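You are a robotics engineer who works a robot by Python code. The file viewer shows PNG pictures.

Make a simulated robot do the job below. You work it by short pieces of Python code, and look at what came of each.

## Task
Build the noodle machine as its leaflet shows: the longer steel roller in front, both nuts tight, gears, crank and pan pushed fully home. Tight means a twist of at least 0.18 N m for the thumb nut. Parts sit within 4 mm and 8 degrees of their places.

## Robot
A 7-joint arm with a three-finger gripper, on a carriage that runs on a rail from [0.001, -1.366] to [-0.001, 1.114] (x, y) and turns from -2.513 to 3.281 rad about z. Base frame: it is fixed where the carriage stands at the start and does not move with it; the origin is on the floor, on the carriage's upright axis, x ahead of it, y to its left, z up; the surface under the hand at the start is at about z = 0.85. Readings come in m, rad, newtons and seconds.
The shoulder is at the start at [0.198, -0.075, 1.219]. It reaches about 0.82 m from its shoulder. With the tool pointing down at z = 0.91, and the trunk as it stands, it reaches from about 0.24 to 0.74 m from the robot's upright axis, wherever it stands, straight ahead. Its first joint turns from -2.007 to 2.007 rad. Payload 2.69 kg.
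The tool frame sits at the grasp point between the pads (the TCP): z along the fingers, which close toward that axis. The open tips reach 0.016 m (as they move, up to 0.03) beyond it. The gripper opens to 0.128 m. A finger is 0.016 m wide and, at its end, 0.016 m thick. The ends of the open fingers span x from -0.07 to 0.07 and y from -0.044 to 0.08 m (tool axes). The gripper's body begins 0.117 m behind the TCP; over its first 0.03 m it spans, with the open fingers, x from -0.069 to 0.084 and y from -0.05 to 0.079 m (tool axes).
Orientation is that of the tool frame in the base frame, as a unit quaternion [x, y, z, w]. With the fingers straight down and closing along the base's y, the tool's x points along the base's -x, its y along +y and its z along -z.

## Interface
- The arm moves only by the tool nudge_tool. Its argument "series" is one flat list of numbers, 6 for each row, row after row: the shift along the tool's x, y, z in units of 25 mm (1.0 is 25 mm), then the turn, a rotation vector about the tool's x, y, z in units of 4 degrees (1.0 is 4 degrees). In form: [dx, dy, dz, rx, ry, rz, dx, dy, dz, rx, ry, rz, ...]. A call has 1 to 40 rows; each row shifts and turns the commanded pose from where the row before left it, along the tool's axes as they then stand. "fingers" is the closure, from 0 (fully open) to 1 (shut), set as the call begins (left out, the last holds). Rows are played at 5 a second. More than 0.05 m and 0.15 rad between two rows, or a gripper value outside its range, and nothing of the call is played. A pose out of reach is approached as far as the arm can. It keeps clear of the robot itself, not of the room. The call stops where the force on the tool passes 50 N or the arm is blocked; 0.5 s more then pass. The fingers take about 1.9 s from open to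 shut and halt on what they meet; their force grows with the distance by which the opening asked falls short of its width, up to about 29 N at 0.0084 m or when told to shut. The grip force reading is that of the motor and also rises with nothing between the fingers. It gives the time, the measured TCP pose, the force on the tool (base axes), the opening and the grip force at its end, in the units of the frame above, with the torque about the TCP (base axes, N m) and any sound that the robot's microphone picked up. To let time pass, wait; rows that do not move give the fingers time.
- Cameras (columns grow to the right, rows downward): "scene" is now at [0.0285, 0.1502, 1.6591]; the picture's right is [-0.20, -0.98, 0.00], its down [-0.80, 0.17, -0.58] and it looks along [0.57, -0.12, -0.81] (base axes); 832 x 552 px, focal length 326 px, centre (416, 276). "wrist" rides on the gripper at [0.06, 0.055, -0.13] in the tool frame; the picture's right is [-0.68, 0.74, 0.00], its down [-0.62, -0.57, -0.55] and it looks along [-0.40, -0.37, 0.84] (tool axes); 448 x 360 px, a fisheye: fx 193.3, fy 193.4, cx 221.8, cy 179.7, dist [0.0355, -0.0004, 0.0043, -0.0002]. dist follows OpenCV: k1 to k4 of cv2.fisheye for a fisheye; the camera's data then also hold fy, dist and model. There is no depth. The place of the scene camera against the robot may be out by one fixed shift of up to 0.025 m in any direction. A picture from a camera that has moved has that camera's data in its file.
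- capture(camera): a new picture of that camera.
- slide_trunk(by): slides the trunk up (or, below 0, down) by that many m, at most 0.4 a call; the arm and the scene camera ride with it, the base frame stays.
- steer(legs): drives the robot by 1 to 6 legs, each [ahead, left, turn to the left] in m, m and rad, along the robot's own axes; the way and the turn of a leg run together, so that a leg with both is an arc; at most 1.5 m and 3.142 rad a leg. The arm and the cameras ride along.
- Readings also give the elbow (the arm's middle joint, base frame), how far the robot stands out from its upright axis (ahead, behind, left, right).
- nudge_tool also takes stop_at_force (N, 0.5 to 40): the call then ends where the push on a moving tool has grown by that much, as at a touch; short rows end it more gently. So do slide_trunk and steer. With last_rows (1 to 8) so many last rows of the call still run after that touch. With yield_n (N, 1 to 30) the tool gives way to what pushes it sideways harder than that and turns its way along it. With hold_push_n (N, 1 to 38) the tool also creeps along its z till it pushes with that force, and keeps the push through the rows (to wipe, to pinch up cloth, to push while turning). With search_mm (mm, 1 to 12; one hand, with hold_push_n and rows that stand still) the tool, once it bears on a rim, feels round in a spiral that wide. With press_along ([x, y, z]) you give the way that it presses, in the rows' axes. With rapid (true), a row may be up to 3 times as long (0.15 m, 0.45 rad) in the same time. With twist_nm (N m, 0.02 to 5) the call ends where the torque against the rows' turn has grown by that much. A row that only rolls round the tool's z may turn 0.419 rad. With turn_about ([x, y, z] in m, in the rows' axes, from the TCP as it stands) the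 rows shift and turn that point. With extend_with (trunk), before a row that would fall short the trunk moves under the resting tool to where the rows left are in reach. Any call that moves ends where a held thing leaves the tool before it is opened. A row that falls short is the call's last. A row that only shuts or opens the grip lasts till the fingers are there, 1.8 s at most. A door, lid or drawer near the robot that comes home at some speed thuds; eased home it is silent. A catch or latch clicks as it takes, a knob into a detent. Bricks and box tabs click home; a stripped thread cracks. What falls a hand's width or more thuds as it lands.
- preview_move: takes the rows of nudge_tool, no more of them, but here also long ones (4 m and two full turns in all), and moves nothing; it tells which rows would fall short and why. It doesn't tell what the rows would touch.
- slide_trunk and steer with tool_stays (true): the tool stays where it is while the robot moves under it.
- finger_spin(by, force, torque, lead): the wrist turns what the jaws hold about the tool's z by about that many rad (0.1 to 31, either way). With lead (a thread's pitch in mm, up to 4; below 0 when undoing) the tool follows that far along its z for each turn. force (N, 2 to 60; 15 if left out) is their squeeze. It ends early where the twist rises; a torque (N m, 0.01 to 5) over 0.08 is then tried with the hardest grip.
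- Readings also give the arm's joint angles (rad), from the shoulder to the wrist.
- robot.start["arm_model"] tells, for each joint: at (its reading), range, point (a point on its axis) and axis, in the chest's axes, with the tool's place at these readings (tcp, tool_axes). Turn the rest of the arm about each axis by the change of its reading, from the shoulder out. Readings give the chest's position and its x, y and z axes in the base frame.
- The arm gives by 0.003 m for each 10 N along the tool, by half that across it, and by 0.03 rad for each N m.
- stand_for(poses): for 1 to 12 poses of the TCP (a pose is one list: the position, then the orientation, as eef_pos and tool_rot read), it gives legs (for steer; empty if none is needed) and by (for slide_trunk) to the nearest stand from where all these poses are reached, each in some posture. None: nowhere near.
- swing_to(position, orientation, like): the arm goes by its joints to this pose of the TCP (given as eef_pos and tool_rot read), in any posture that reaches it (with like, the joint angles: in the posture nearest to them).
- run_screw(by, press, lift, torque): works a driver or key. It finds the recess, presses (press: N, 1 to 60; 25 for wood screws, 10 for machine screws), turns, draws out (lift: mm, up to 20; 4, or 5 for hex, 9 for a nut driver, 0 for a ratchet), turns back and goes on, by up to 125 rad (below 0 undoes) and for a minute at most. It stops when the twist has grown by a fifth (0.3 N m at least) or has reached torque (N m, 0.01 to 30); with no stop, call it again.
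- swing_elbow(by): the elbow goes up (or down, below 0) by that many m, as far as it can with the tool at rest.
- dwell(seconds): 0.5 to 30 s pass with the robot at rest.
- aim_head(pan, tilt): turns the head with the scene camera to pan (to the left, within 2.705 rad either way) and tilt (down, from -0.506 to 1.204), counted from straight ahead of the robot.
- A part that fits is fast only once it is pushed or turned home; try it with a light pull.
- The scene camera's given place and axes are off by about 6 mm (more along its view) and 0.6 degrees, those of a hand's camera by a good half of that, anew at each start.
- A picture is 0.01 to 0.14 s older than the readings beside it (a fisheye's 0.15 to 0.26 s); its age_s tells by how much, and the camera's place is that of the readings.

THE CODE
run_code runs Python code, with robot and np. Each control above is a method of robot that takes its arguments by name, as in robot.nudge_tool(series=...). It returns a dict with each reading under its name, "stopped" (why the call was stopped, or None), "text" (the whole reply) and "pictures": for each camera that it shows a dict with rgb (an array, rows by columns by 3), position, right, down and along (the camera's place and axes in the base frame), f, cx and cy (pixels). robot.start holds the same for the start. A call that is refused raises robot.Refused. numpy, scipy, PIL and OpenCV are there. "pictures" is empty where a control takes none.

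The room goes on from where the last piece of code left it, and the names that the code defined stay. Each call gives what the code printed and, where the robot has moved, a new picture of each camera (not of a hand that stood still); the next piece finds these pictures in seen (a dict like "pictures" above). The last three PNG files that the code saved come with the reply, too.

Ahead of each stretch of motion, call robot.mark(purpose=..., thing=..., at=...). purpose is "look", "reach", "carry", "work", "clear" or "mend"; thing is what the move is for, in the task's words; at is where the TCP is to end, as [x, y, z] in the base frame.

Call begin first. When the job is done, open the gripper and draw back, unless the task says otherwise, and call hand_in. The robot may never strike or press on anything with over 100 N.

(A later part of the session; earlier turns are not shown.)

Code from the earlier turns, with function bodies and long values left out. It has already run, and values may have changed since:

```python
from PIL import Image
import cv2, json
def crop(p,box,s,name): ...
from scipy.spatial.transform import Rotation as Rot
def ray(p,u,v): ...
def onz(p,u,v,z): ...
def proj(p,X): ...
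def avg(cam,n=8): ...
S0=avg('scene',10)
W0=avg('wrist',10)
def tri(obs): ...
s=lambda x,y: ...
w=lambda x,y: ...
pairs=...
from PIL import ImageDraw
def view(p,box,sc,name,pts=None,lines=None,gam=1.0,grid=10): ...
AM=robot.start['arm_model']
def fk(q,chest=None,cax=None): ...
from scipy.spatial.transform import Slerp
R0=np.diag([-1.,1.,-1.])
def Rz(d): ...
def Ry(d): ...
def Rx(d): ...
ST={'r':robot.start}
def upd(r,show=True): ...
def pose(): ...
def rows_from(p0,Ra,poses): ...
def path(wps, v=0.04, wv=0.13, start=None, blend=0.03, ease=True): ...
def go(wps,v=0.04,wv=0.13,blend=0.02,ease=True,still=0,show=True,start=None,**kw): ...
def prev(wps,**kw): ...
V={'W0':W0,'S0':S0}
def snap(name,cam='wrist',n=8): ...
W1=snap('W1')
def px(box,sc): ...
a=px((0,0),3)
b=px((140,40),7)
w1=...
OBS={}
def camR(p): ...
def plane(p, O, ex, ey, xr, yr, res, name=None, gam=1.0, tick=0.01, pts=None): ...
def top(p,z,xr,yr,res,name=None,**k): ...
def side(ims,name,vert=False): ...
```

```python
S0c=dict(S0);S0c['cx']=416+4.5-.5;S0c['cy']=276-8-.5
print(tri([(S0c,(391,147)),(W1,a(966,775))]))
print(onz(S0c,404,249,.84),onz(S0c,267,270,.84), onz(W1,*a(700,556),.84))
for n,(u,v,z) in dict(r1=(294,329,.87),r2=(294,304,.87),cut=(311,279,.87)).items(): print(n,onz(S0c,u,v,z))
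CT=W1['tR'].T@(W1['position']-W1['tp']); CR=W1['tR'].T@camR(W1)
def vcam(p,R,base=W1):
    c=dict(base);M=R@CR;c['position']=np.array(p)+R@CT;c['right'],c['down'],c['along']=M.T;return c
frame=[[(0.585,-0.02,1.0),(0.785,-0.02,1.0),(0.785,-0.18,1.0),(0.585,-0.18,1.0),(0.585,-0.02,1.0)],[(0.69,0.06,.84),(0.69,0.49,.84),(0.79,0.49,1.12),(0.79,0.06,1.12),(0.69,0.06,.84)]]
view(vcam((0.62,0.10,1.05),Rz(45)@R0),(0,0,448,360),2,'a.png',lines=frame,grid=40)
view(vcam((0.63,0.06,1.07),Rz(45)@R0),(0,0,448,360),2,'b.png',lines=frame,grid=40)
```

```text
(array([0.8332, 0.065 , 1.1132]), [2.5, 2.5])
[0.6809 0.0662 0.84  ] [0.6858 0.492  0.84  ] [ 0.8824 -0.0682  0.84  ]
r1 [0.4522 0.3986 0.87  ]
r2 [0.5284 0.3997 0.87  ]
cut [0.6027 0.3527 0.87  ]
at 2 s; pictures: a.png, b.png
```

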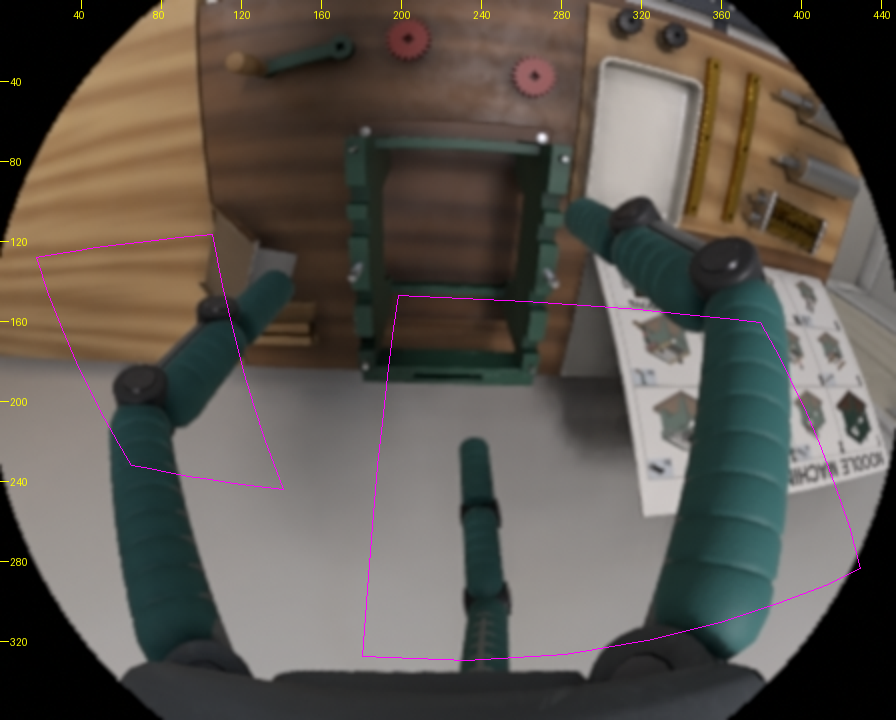

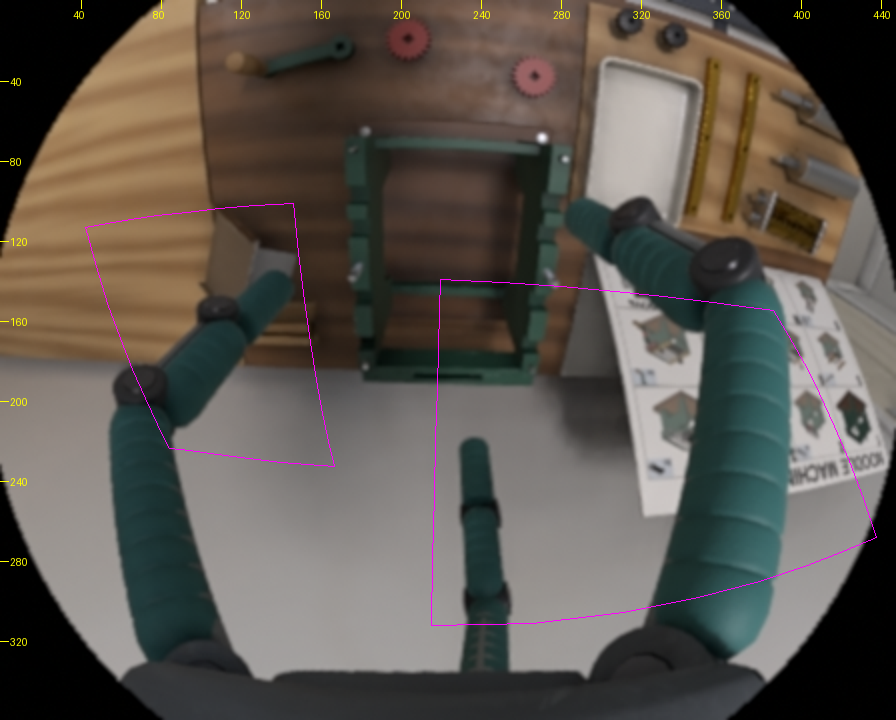

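```python
robot.mark(purpose='look',thing='frame slots and leaflet',at=[0.62,0.2,0.99])
go([((0.66,0.0,1.09),Rz(47)@R0)])
W2=snap('W2')
go([((0.645,0.09,1.07),Rz(48)@R0),((0.62,0.20,0.99),Rz(50)@R0)])
W3=snap('W3');S3=snap('S3','scene')
view(W2,(60,30,260,230),6,'a.png',gam=.65)
view(W3,(0,0,448,360),3,'b.png',gam=.8,grid=20)
up=np.array([0.8332-0.682,0,1.113-0.84]);up/=np.linalg.norm(up)
plane(W3,(0.682,0,0.84),(0,-1,0),-up,(-0.5,-0.05),(-0.32,0.01),0.0003,'c.png',tick=0.05);
```

```text
t 3.9 pos [0.6598, -0.0017, 1.0907] F [-0.1, 0.1, 0.2] T [0.0, 0.05, 0.01] w 0.1283 ff 0.0 stopped: None
  q [0.319, -0.428, 0.75, 1.199, -0.403, 1.405, -1.112] chest [0.0006, -0.0008, 1.2384]
  >> joints allow a turn about the tool's z of: [4.189, -1.92]
  err mm [-0.2 -1.7  0.7] deg [-0.1187 -0.3014  0.1341]
t 5.9 pos [0.6197, 0.2013, 0.9915] F [-0.2, -0.3, 0.2] T [-0.02, -0.01, 0.0] w 0.1283 ff 0.0 stopped: None
  q [0.141, -0.642, 0.942, 1.25, -0.295, 1.117, -0.677] chest [0.0004, -0.0008, 1.2383]
  >> joints allow a turn about the tool's z of: [3.665, -2.269]
  err mm [-0.3  1.3  1.5] deg [0.1179 0.5608 0.0546]
at 6 s; pictures: scene, wrist, a.png, b.png, c.png
```

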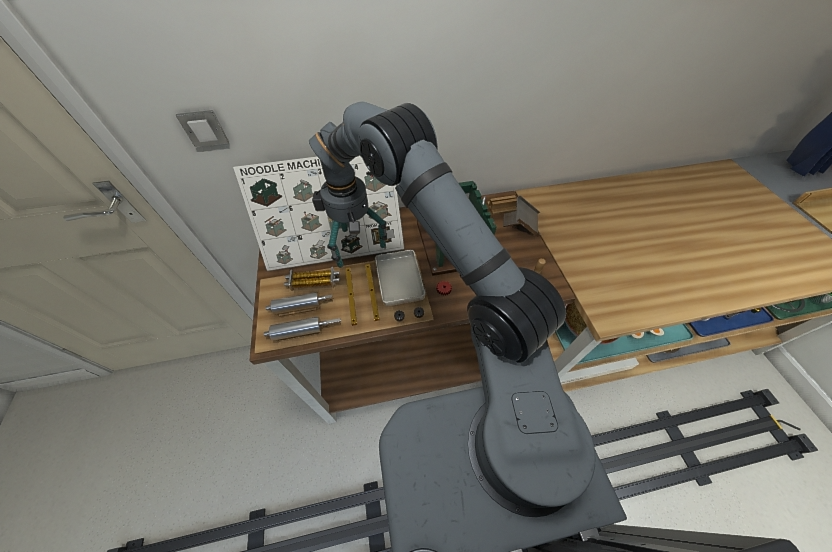

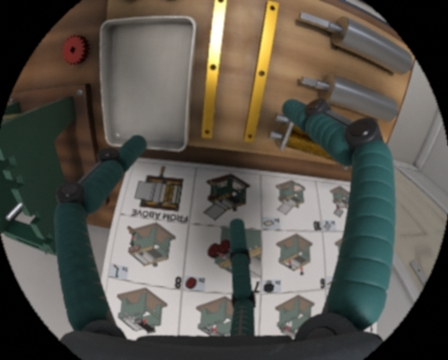

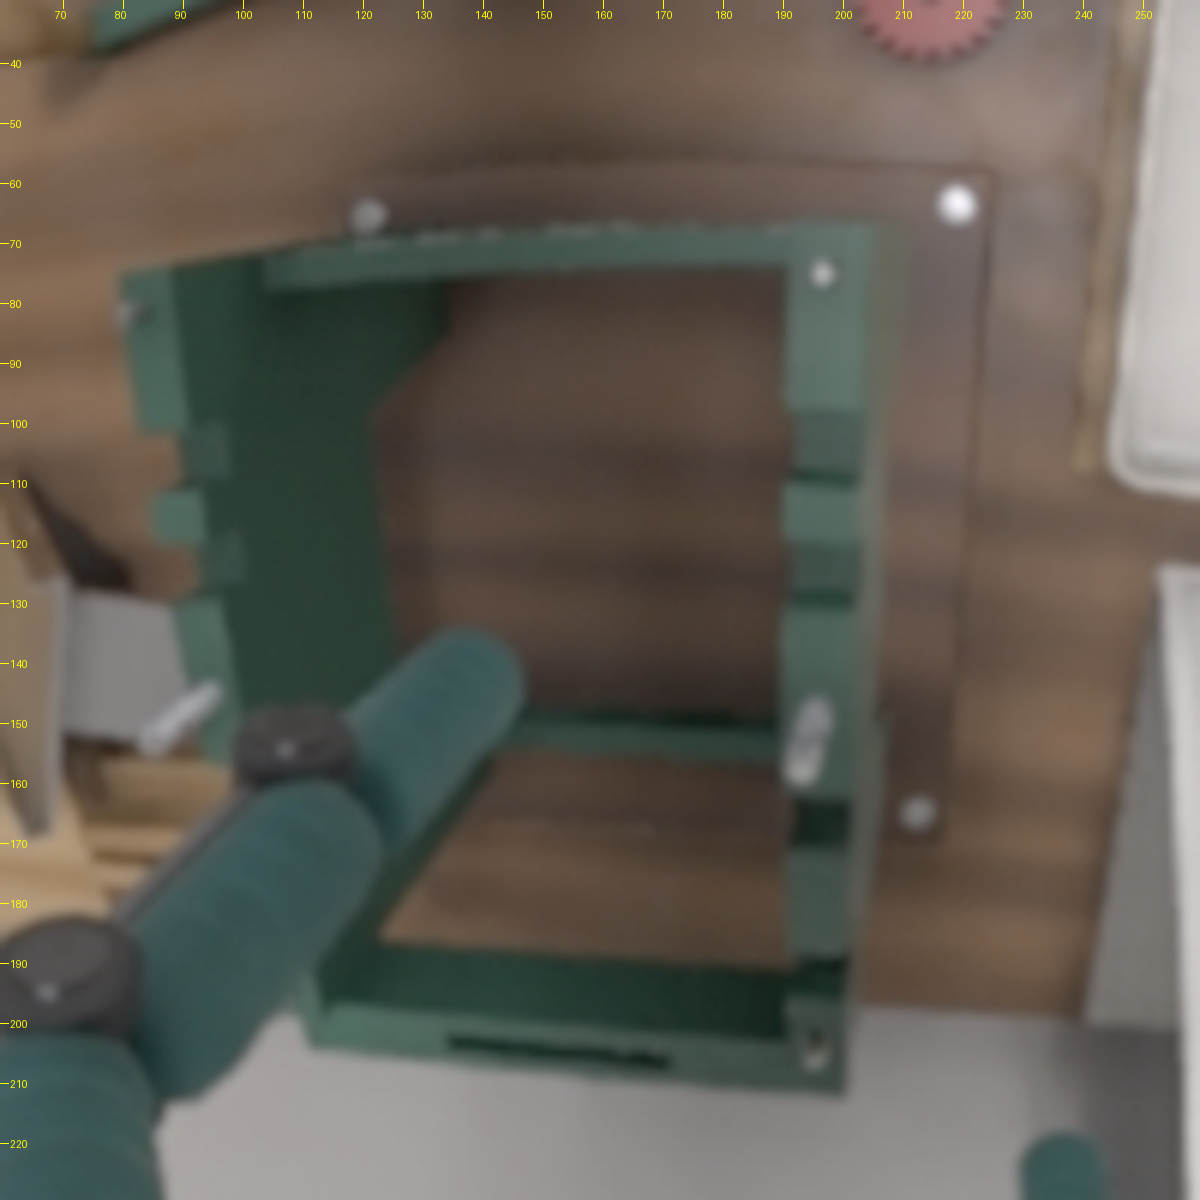

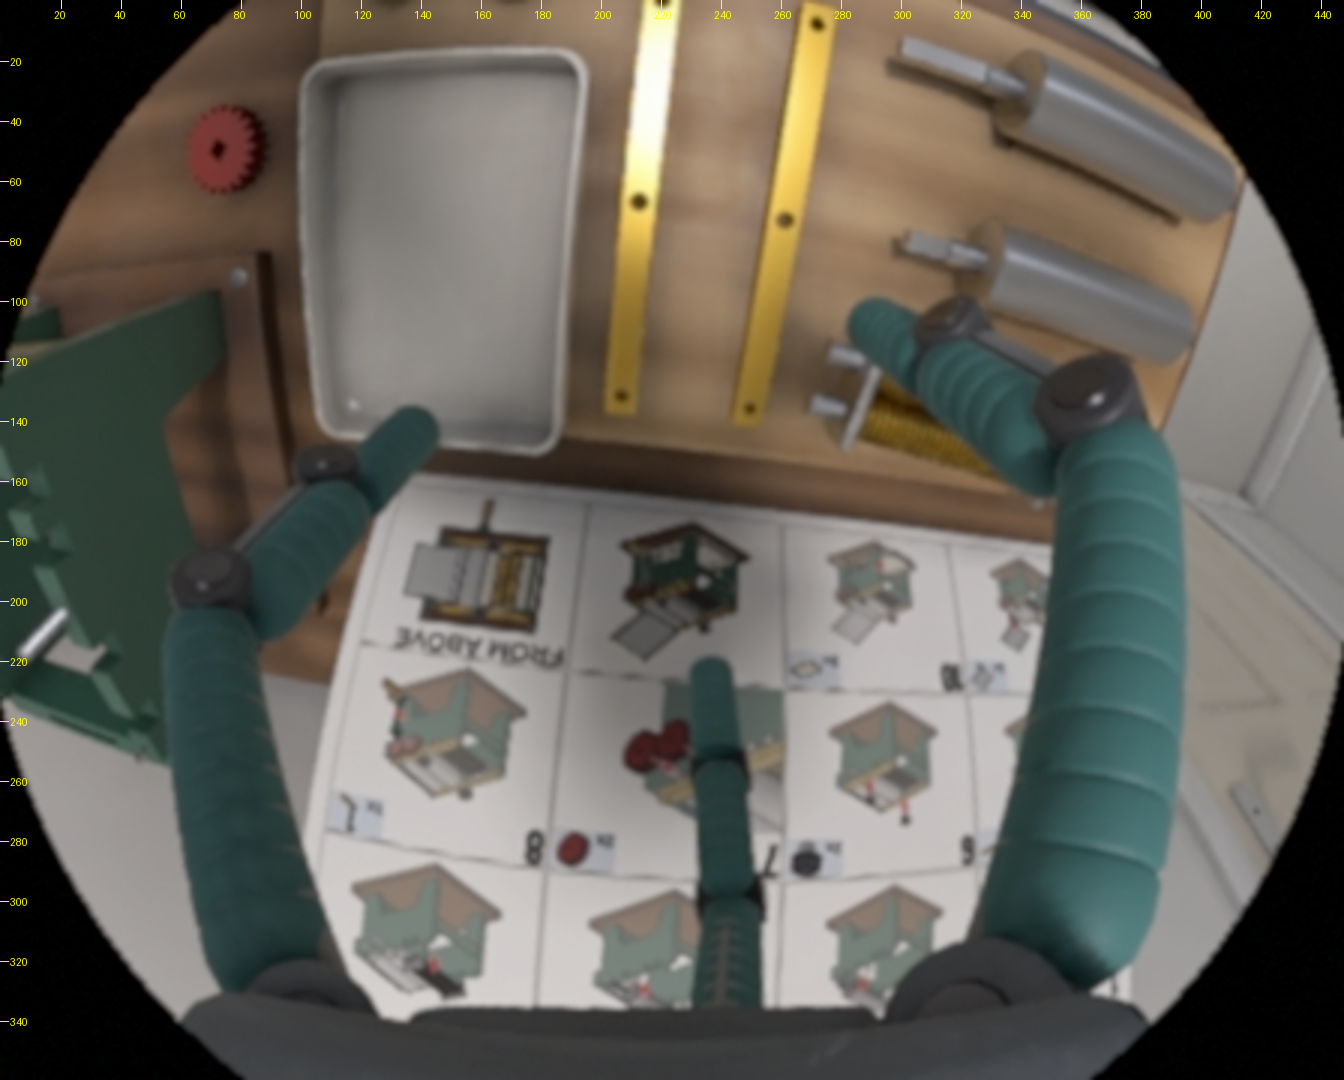

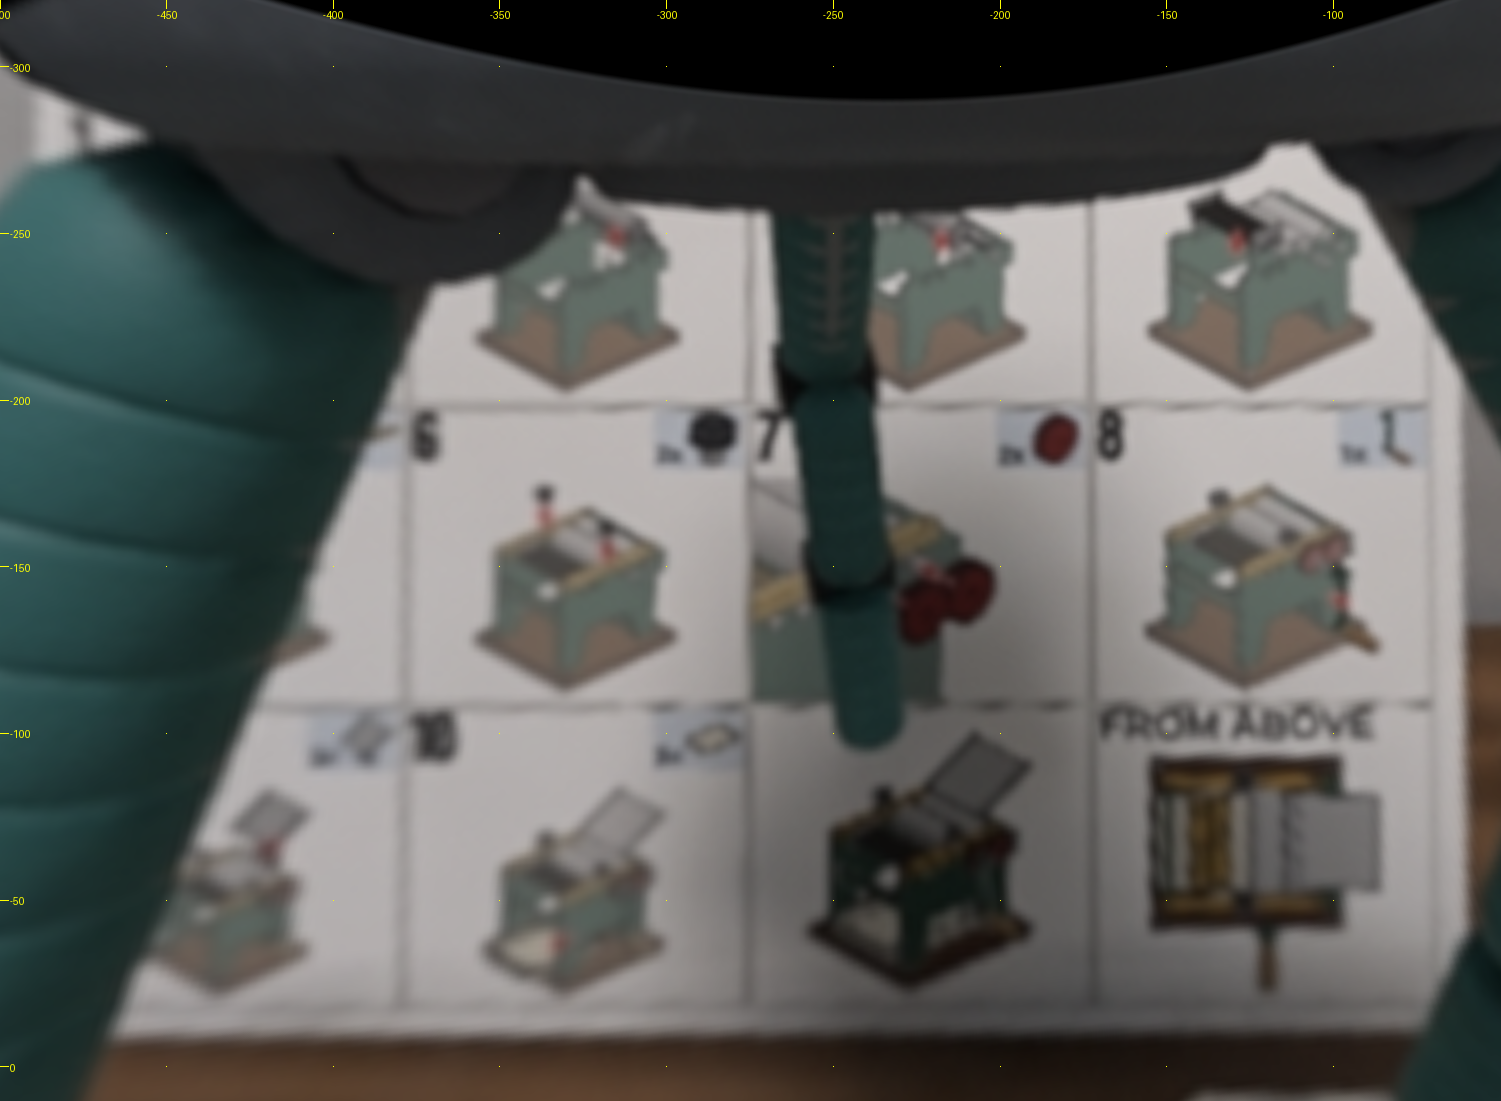

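```python
c=px((60,30),6)
def add(n,**k): OBS.setdefault(n,{}).update(k)
add('screwFL',W2=c(957,203),W3=a(238,276)); add('screwFR',W2=c(368,215)); add('gear1',W3=a(218,150))
add('screwBL',W2=c(918,813),S0=tuple(np.array(s(165,498))-.5))
add('studR',W2=c(152,742)); add('studL',W2=c(802,771),W3=a(24,652))
add('pinR',W2=c(126,313)); add('pinL',W2=c(822,273),W1=b(999,277))
add('pinBL',W2=c(815,1053),W1=b(882,1013))
add('backR',W2=c(312,1048));add('backL',W2=c(846,1097))
add('s3Lin',W1=b(925,461),W2=c(783,482)); add('s4Lin',W1=b(912,572),W2=c(781,604)); add('s3Rin',W1=b(305,437),W2=c(200,490)); add('s4Rin',W1=b(309,551),W2=c(220,600))
for n,o in OBS.items():
    ob=[(V[k],uv) for k,uv in o.items() if k[0]=='W']
    if len(ob)>1: print(n,*tri(ob))
view(W2,(0,0,448,360),3,'a.png',gam=.8,grid=20)
side([top(W1,0.997,(0.57,0.80),(-0.2,0.0),0.00025,gam=.6),top(W2,0.997,(0.57,0.80),(-0.2,0.0),0.00025,gam=.6)],'b.png')
```

```text
gear1 [ 0.5115 -0.0237  0.8633] [3.6, 1.9, 2.0]
gear2 [ 0.4801 -0.1505  0.8519] [1.2, 1.2]
crankhole [ 0.4857 -0.2201  0.8482] [1.5, 1.5]
cranktop [ 0.4999 -0.3085  0.9053] [0.4, 0.4]
screwFL [ 0.5753 -0.0117  0.8676] [3.2, 1.9, 0.4, 1.2]
screwFR [ 0.5768 -0.1904  0.8655] [2.9, 2.1, 1.9]
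studR [ 0.6764 -0.1709  1.0304] [1.7, 1.3, 0.8]
studL [ 0.6749 -0.0297  1.0324] [1.5, 0.7, 0.8, 0.2]
backR [ 0.7855 -0.1748  1.0002] [2.6, 1.7, 1.0]
backL [ 0.7833 -0.0223  1.0013] [2.8, 1.3, 1.6]
pinR [ 0.5904 -0.1713  1.012 ] [1.6, 1.6, 1.2]
pinL [ 0.5901 -0.0309  1.016 ] [0.6, 0.6]
pinBL [ 0.7595 -0.0299  1.0138] [0.0, 0.0]
s3Lin [ 0.6298 -0.0381  1.005 ] [0.5, 0.5]
s4Lin [ 0.6535 -0.038   1.0062] [0.3, 0.3]
s3Rin [ 0.6299 -0.1627  1.0082] [1.0, 1.0]
s4Rin [ 0.6541 -0.1626  1.0079] [0.6, 0.6]
at 6 s; pictures: a.png, b.png
```

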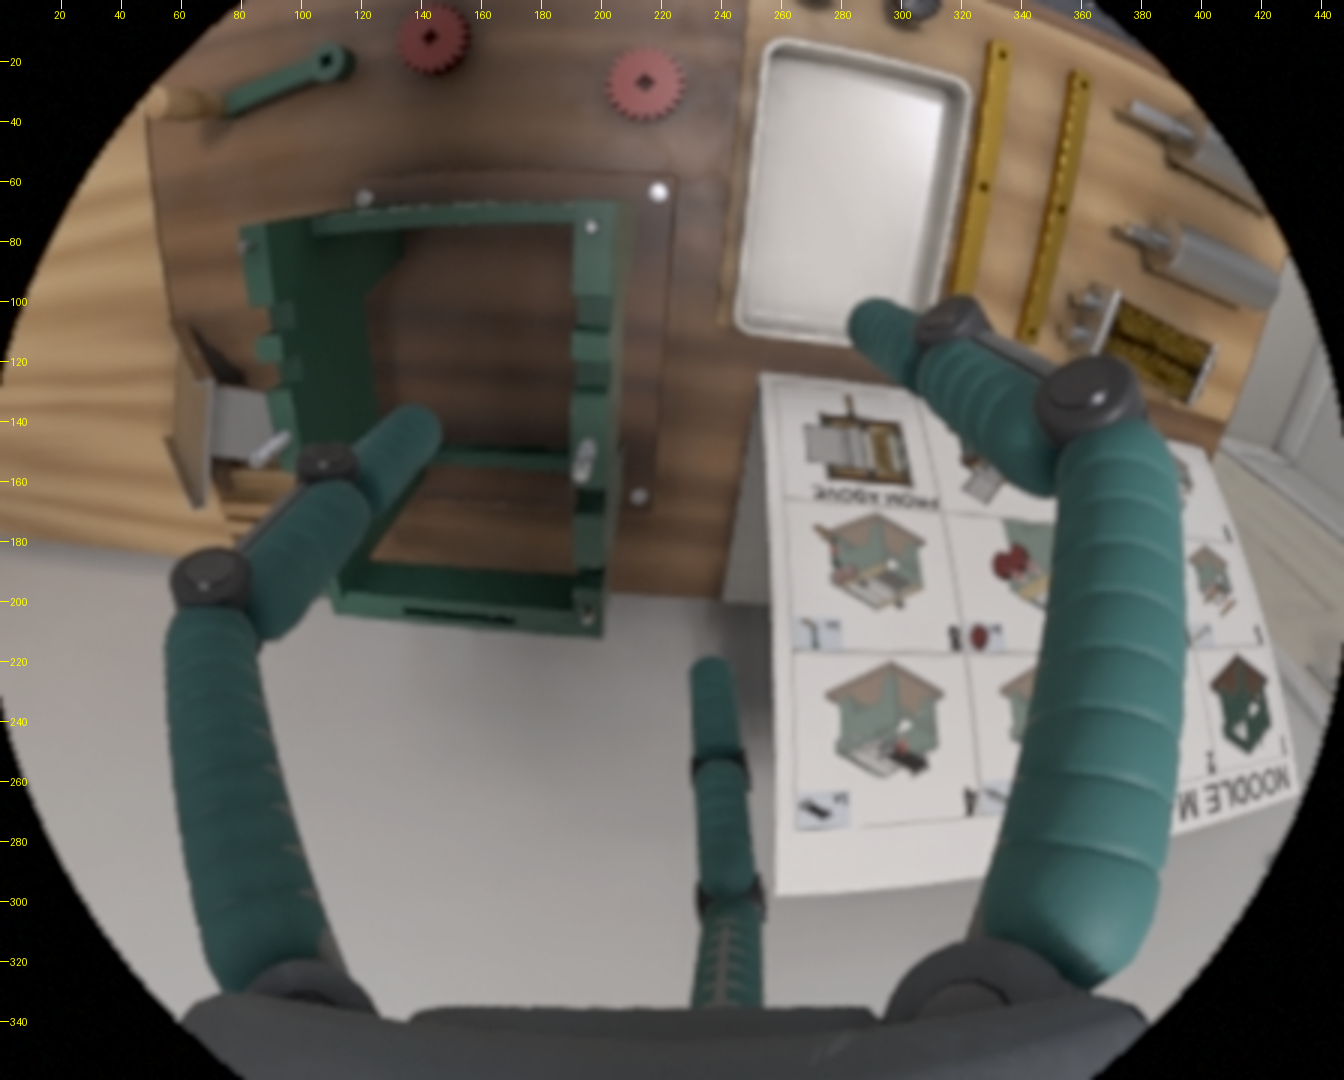

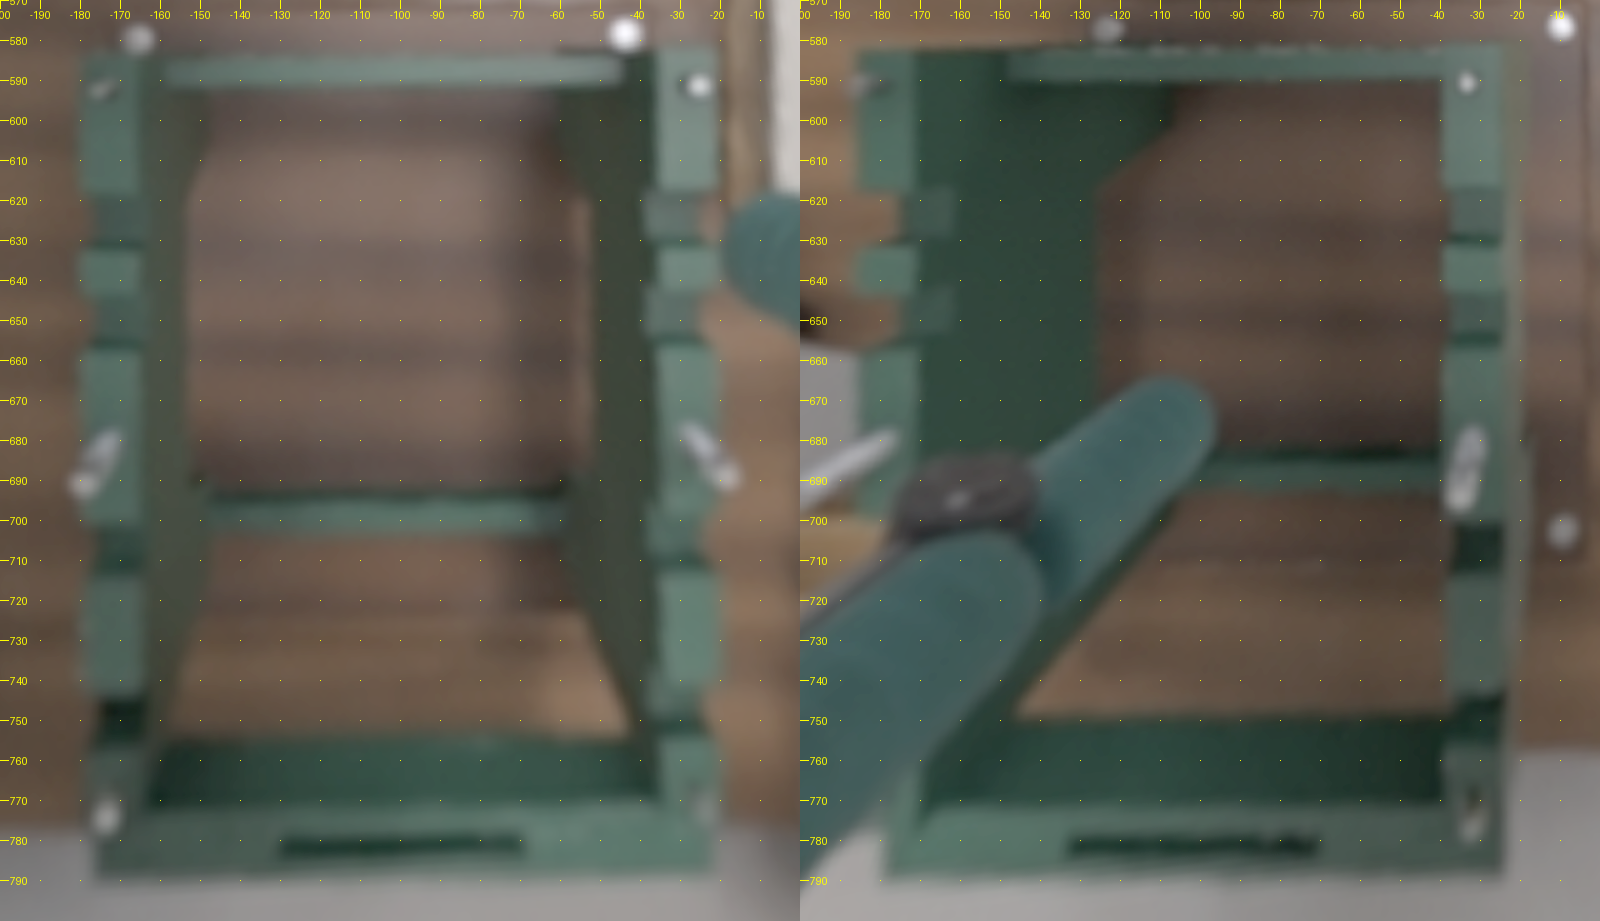

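```python
add('gear1',W2=a(645,82));add('gear2',W2=a(430,37));add('crankhole',W2=a(326,61))
s2=px((255,255),7)
add('barA_m',W2=a(984,187),W3=a(639,202),S0=s2(816,245));add('barA_f',W2=a(1002,54),W3=a(661,0),S0=s2(849,427));add('barA_b',W3=a(621,396),S0=s2(788,81))
add('barB_m',W2=a(1062,209),W3=a(785,220),S0=s2(670,273));add('barB_f',W2=a(1083,85),W3=a(817,24),S0=s2(689,458));add('barB_b',W2=a(1031,331),W3=a(750,409),S0=s2(652,106))
print(tri([(W2,a(1118,232)),(W3,a(905,240))]),tri([(W2,a(1133,107)),(W3,a(903,48))]))
for n in OBS:
    ob=[(V[k],uv) for k,uv in OBS[n].items() if k[0]=='W']
    if len(ob)>1 and n[:3] in('bar','gea','cra'): print(n,*tri(ob))
top(W3,0.88,(0.41,0.68),(0.13,0.50),0.0003,'a.png',gam=.8);
```

```text
(array([0.5361, 0.2999, 0.8597]), [1.5, 1.5]) (array([0.4565, 0.2741, 0.8805]), [0.2, 0.2])
gear1 [ 0.5115 -0.0239  0.8633] [3.8, 1.7, 1.9, 0.6]
gear2 [ 0.4804 -0.1502  0.86  ] [2.2, 1.6, 1.4]
crankhole [ 0.4863 -0.2175  0.8618] [3.2, 2.4, 2.3]
cranktop [ 0.4999 -0.3085  0.9053] [0.4, 0.4]
barA_m [0.5396 0.1816 0.8693] [0.3, 0.3]
barA_f [0.4541 0.1794 0.8695] [0.3, 0.3]
barB_m [0.5377 0.2419 0.8688] [0.4, 0.4]
barB_f [0.4524 0.2414 0.8678] [0.1, 0.1]
barB_b [0.6236 0.2424 0.8677] [1.2, 1.2]
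at 6 s; pictures: a.png
```

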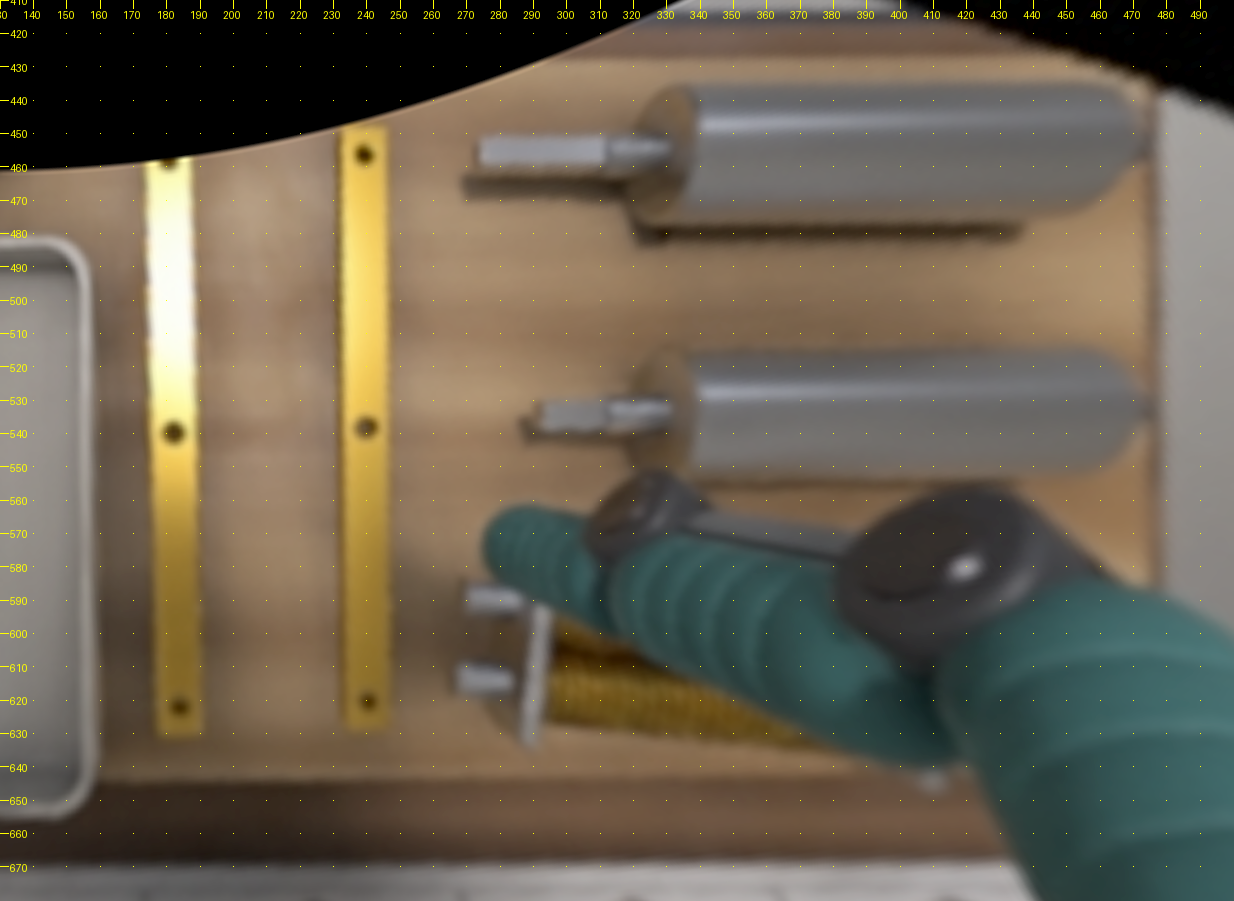

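```python
RB=lambda th,psi=90:Ry(-th)@Rz(psi)@R0
Rg=RB(10); C=np.array([0.535,0.39,0.88])
pre=C-Rg@np.array([0,0.011,0.075])
prev([(pre,Rg),((0.6,0.2,1.1),Rg),((0.75,-0.1,1.08),Rg),((0.75,-0.1,1.016),Rg)])
robot.mark(purpose='reach',thing='shorter steel roller',at=list(C-Rg@np.array([0,0.01,0.016])))
go([(pre,Rg)],fingers=0.42)
W4=snap('W4');S4=snap('S4','scene')
view(W4,(0,0,448,360),3,'a.png',gam=.8,grid=20)
view(S4,(230,190,370,350),7,'b.png',gam=.8)
top(W4,0.88,(0.41,0.68),(0.2,0.50),0.00025,'c.png',gam=.8);
```

```text
every row is in reach
t 7.9 pos [0.533, 0.391, 0.9531] F [-1.1, 0.1, -0.1] T [0.02, 0.02, -0.02] w 0.0739 ff 0.0 stopped: None
  q [-0.094, -0.859, 1.019, 1.278, -0.445, 0.876, -0.7] chest [0.0005, -0.0008, 1.2383]
  >> joints allow a turn about the tool's z of: [3.84, -2.269]
  err mm [ 0.1907  1.     -2.6707] deg [ 0.0595 -0.3009  0.2491]
at 8 s; pictures: scene, wrist, a.png, b.png, c.png
```

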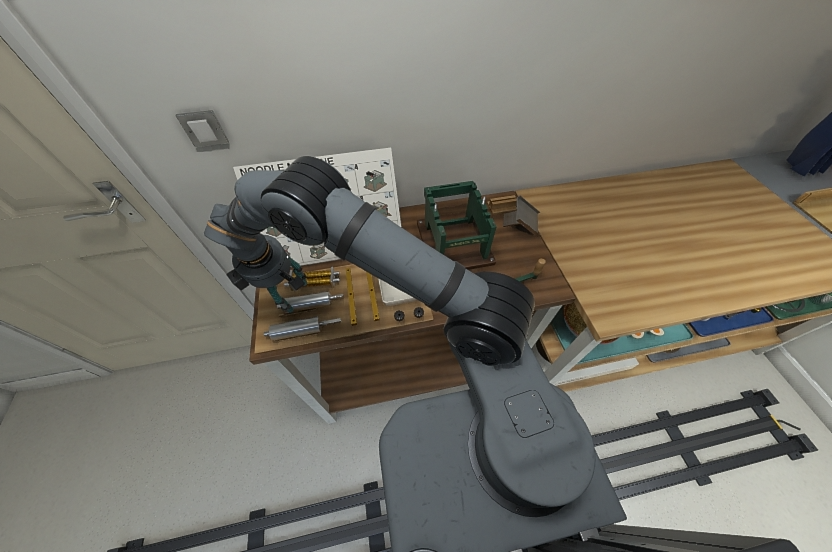

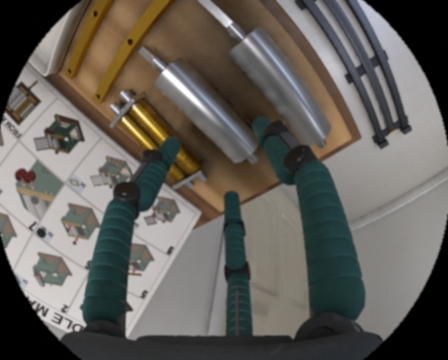

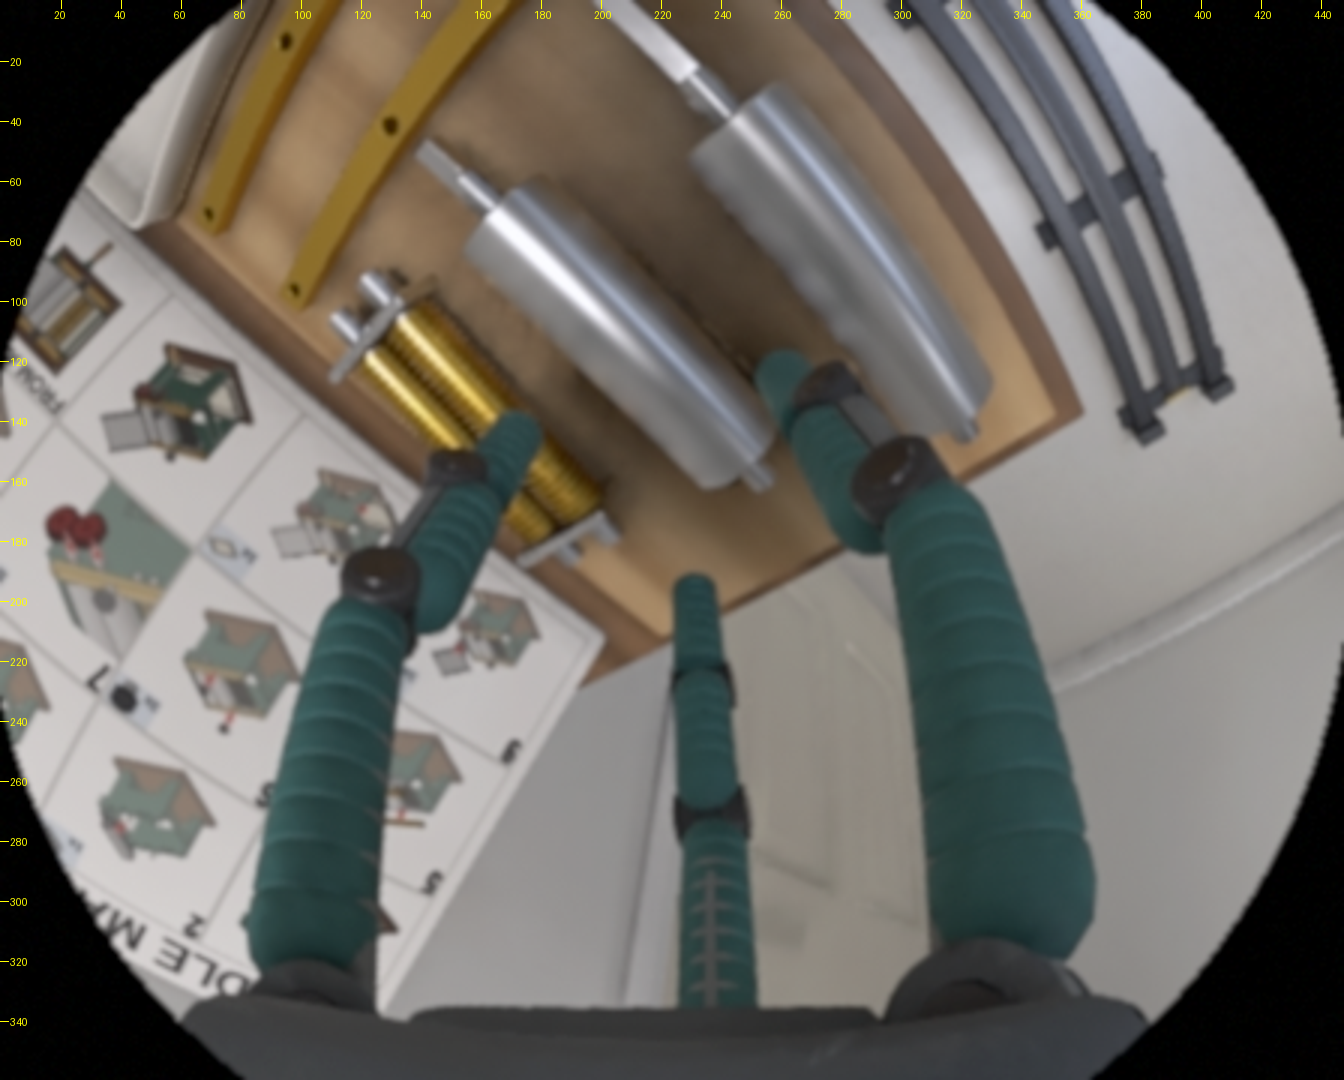

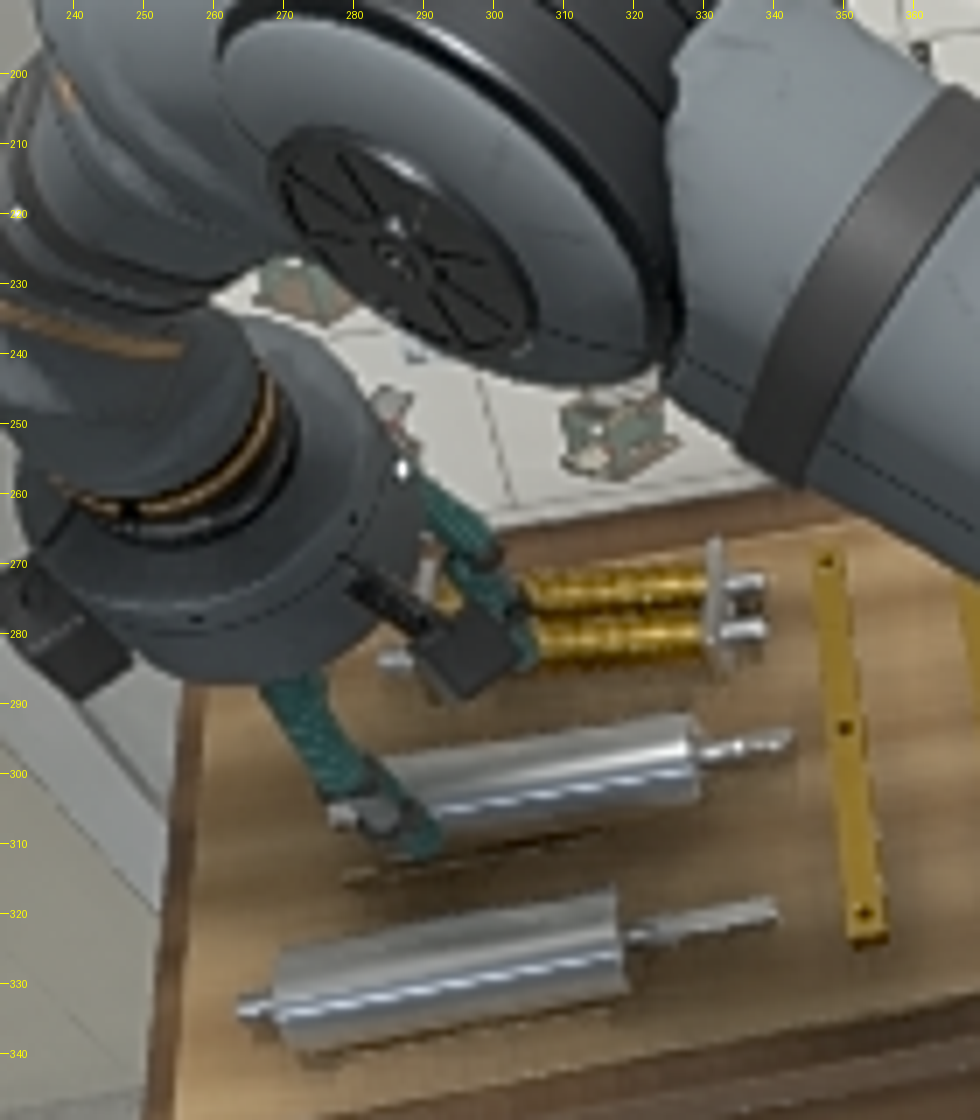

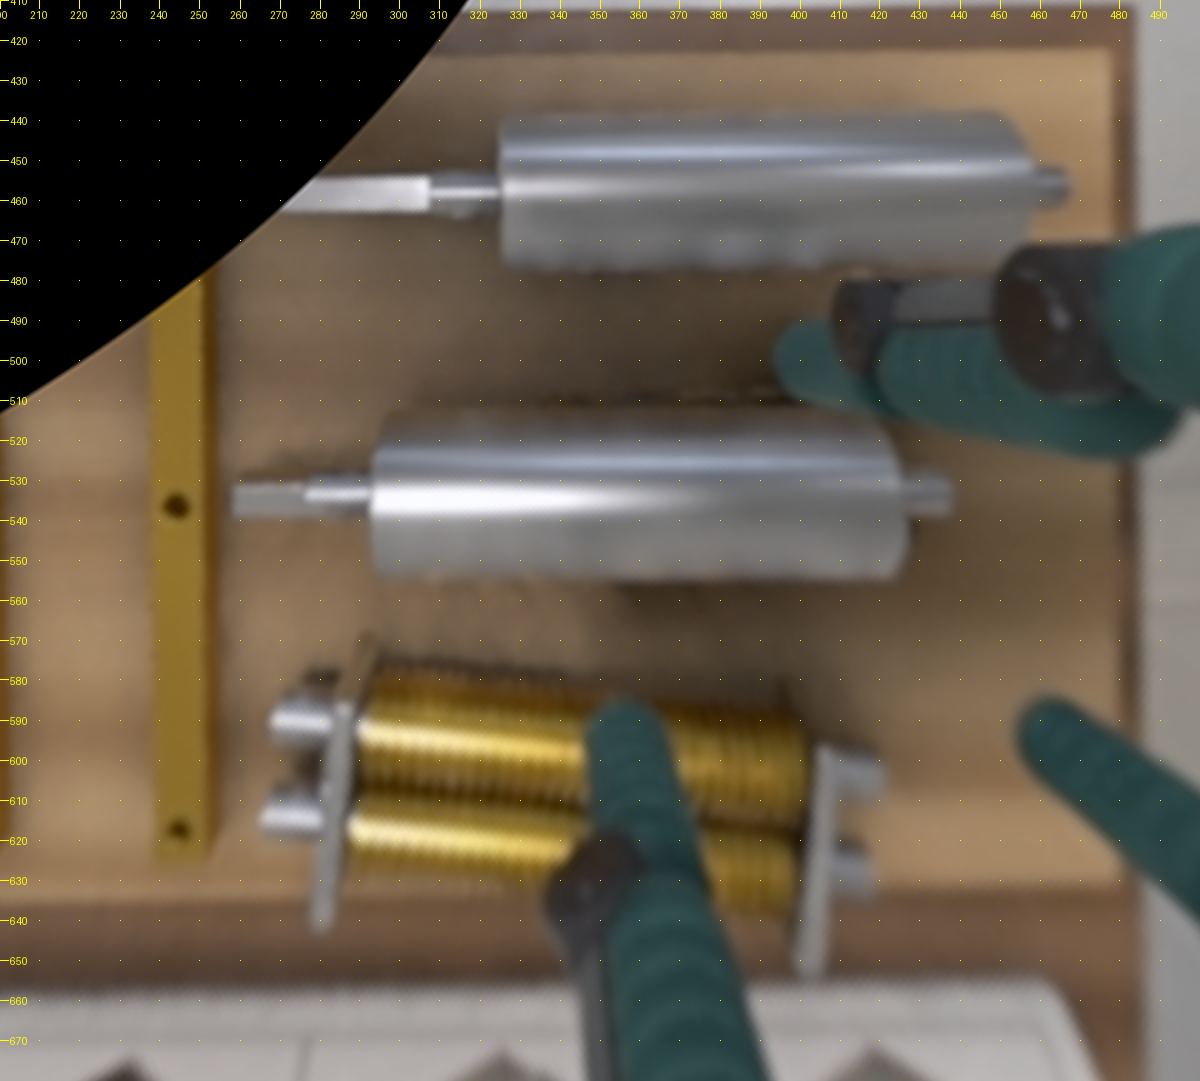

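```python
for k in ['W0','W1','W2','W3','W4']:
    p=V[k];print(k,p['tR'].T@(p['position']-p['tp']),np.degrees(Rot.from_matrix(CR.T@p['tR'].T@camR(p)).as_rotvec()))
for k in ['S0','S1','S3','S4']: print(k,V[k]['position'],V[k]['along'])
add('barA_m',W4=a(285,42));add('barA_b',W4=a(208,213));add('barB_m',W4=a(391,125));add('barB_b',W4=a(294,289))
ims=[]
for k in ['W0','W1','W2','W3','W4']:
    ims.append(plane(V[k],(0.67,0,0.85),(0,-1,0),-up,(-0.5,-0.05),(-0.31,0.01),0.0008,tick=0.05))
ims.append(plane(S0c,(0.67,0,0.85),(0,-1,0),-up,(-0.5,-0.05),(-0.31,0.01),0.0008,tick=0.05))
side(ims[:3],'t1.jpg');side(ims[3:],'t2.jpg');side([Image.open('t1.jpg'),Image.open('t2.jpg')],'a.png',True)
side([Image.fromarray(V[k]['rgb']).crop((255,255,385,350)).resize((520,380),Image.BICUBIC) for k in ['S0','S3','S4']],'b.png')
```

```text
W0 [ 0.0588  0.0552 -0.1285] [-0.1268  0.0167 -0.0026]
W1 [ 0.058   0.0549 -0.1286] [0. 0. 0.]
W2 [ 0.0584  0.0565 -0.1289] [-0.0108 -0.1214  0.0879]
W3 [ 0.0594  0.0569 -0.1284] [-0.2392  0.0296  0.0272]
W4 [ 0.0588  0.0557 -0.13  ] [ 0.0152 -0.1372  0.0278]
S0 [0.0285 0.1502 1.6591] [ 0.5675 -0.1187 -0.8148]
S1 [0.0289 0.1502 1.6591] [ 0.5673 -0.1187 -0.8149]
S3 [0.0286 0.1503 1.659 ] [ 0.5675 -0.1187 -0.8148]
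S4 [0.0286 0.1502 1.659 ] [ 0.5674 -0.1187 -0.8148]
at 8 s; pictures: a.png, b.png
```

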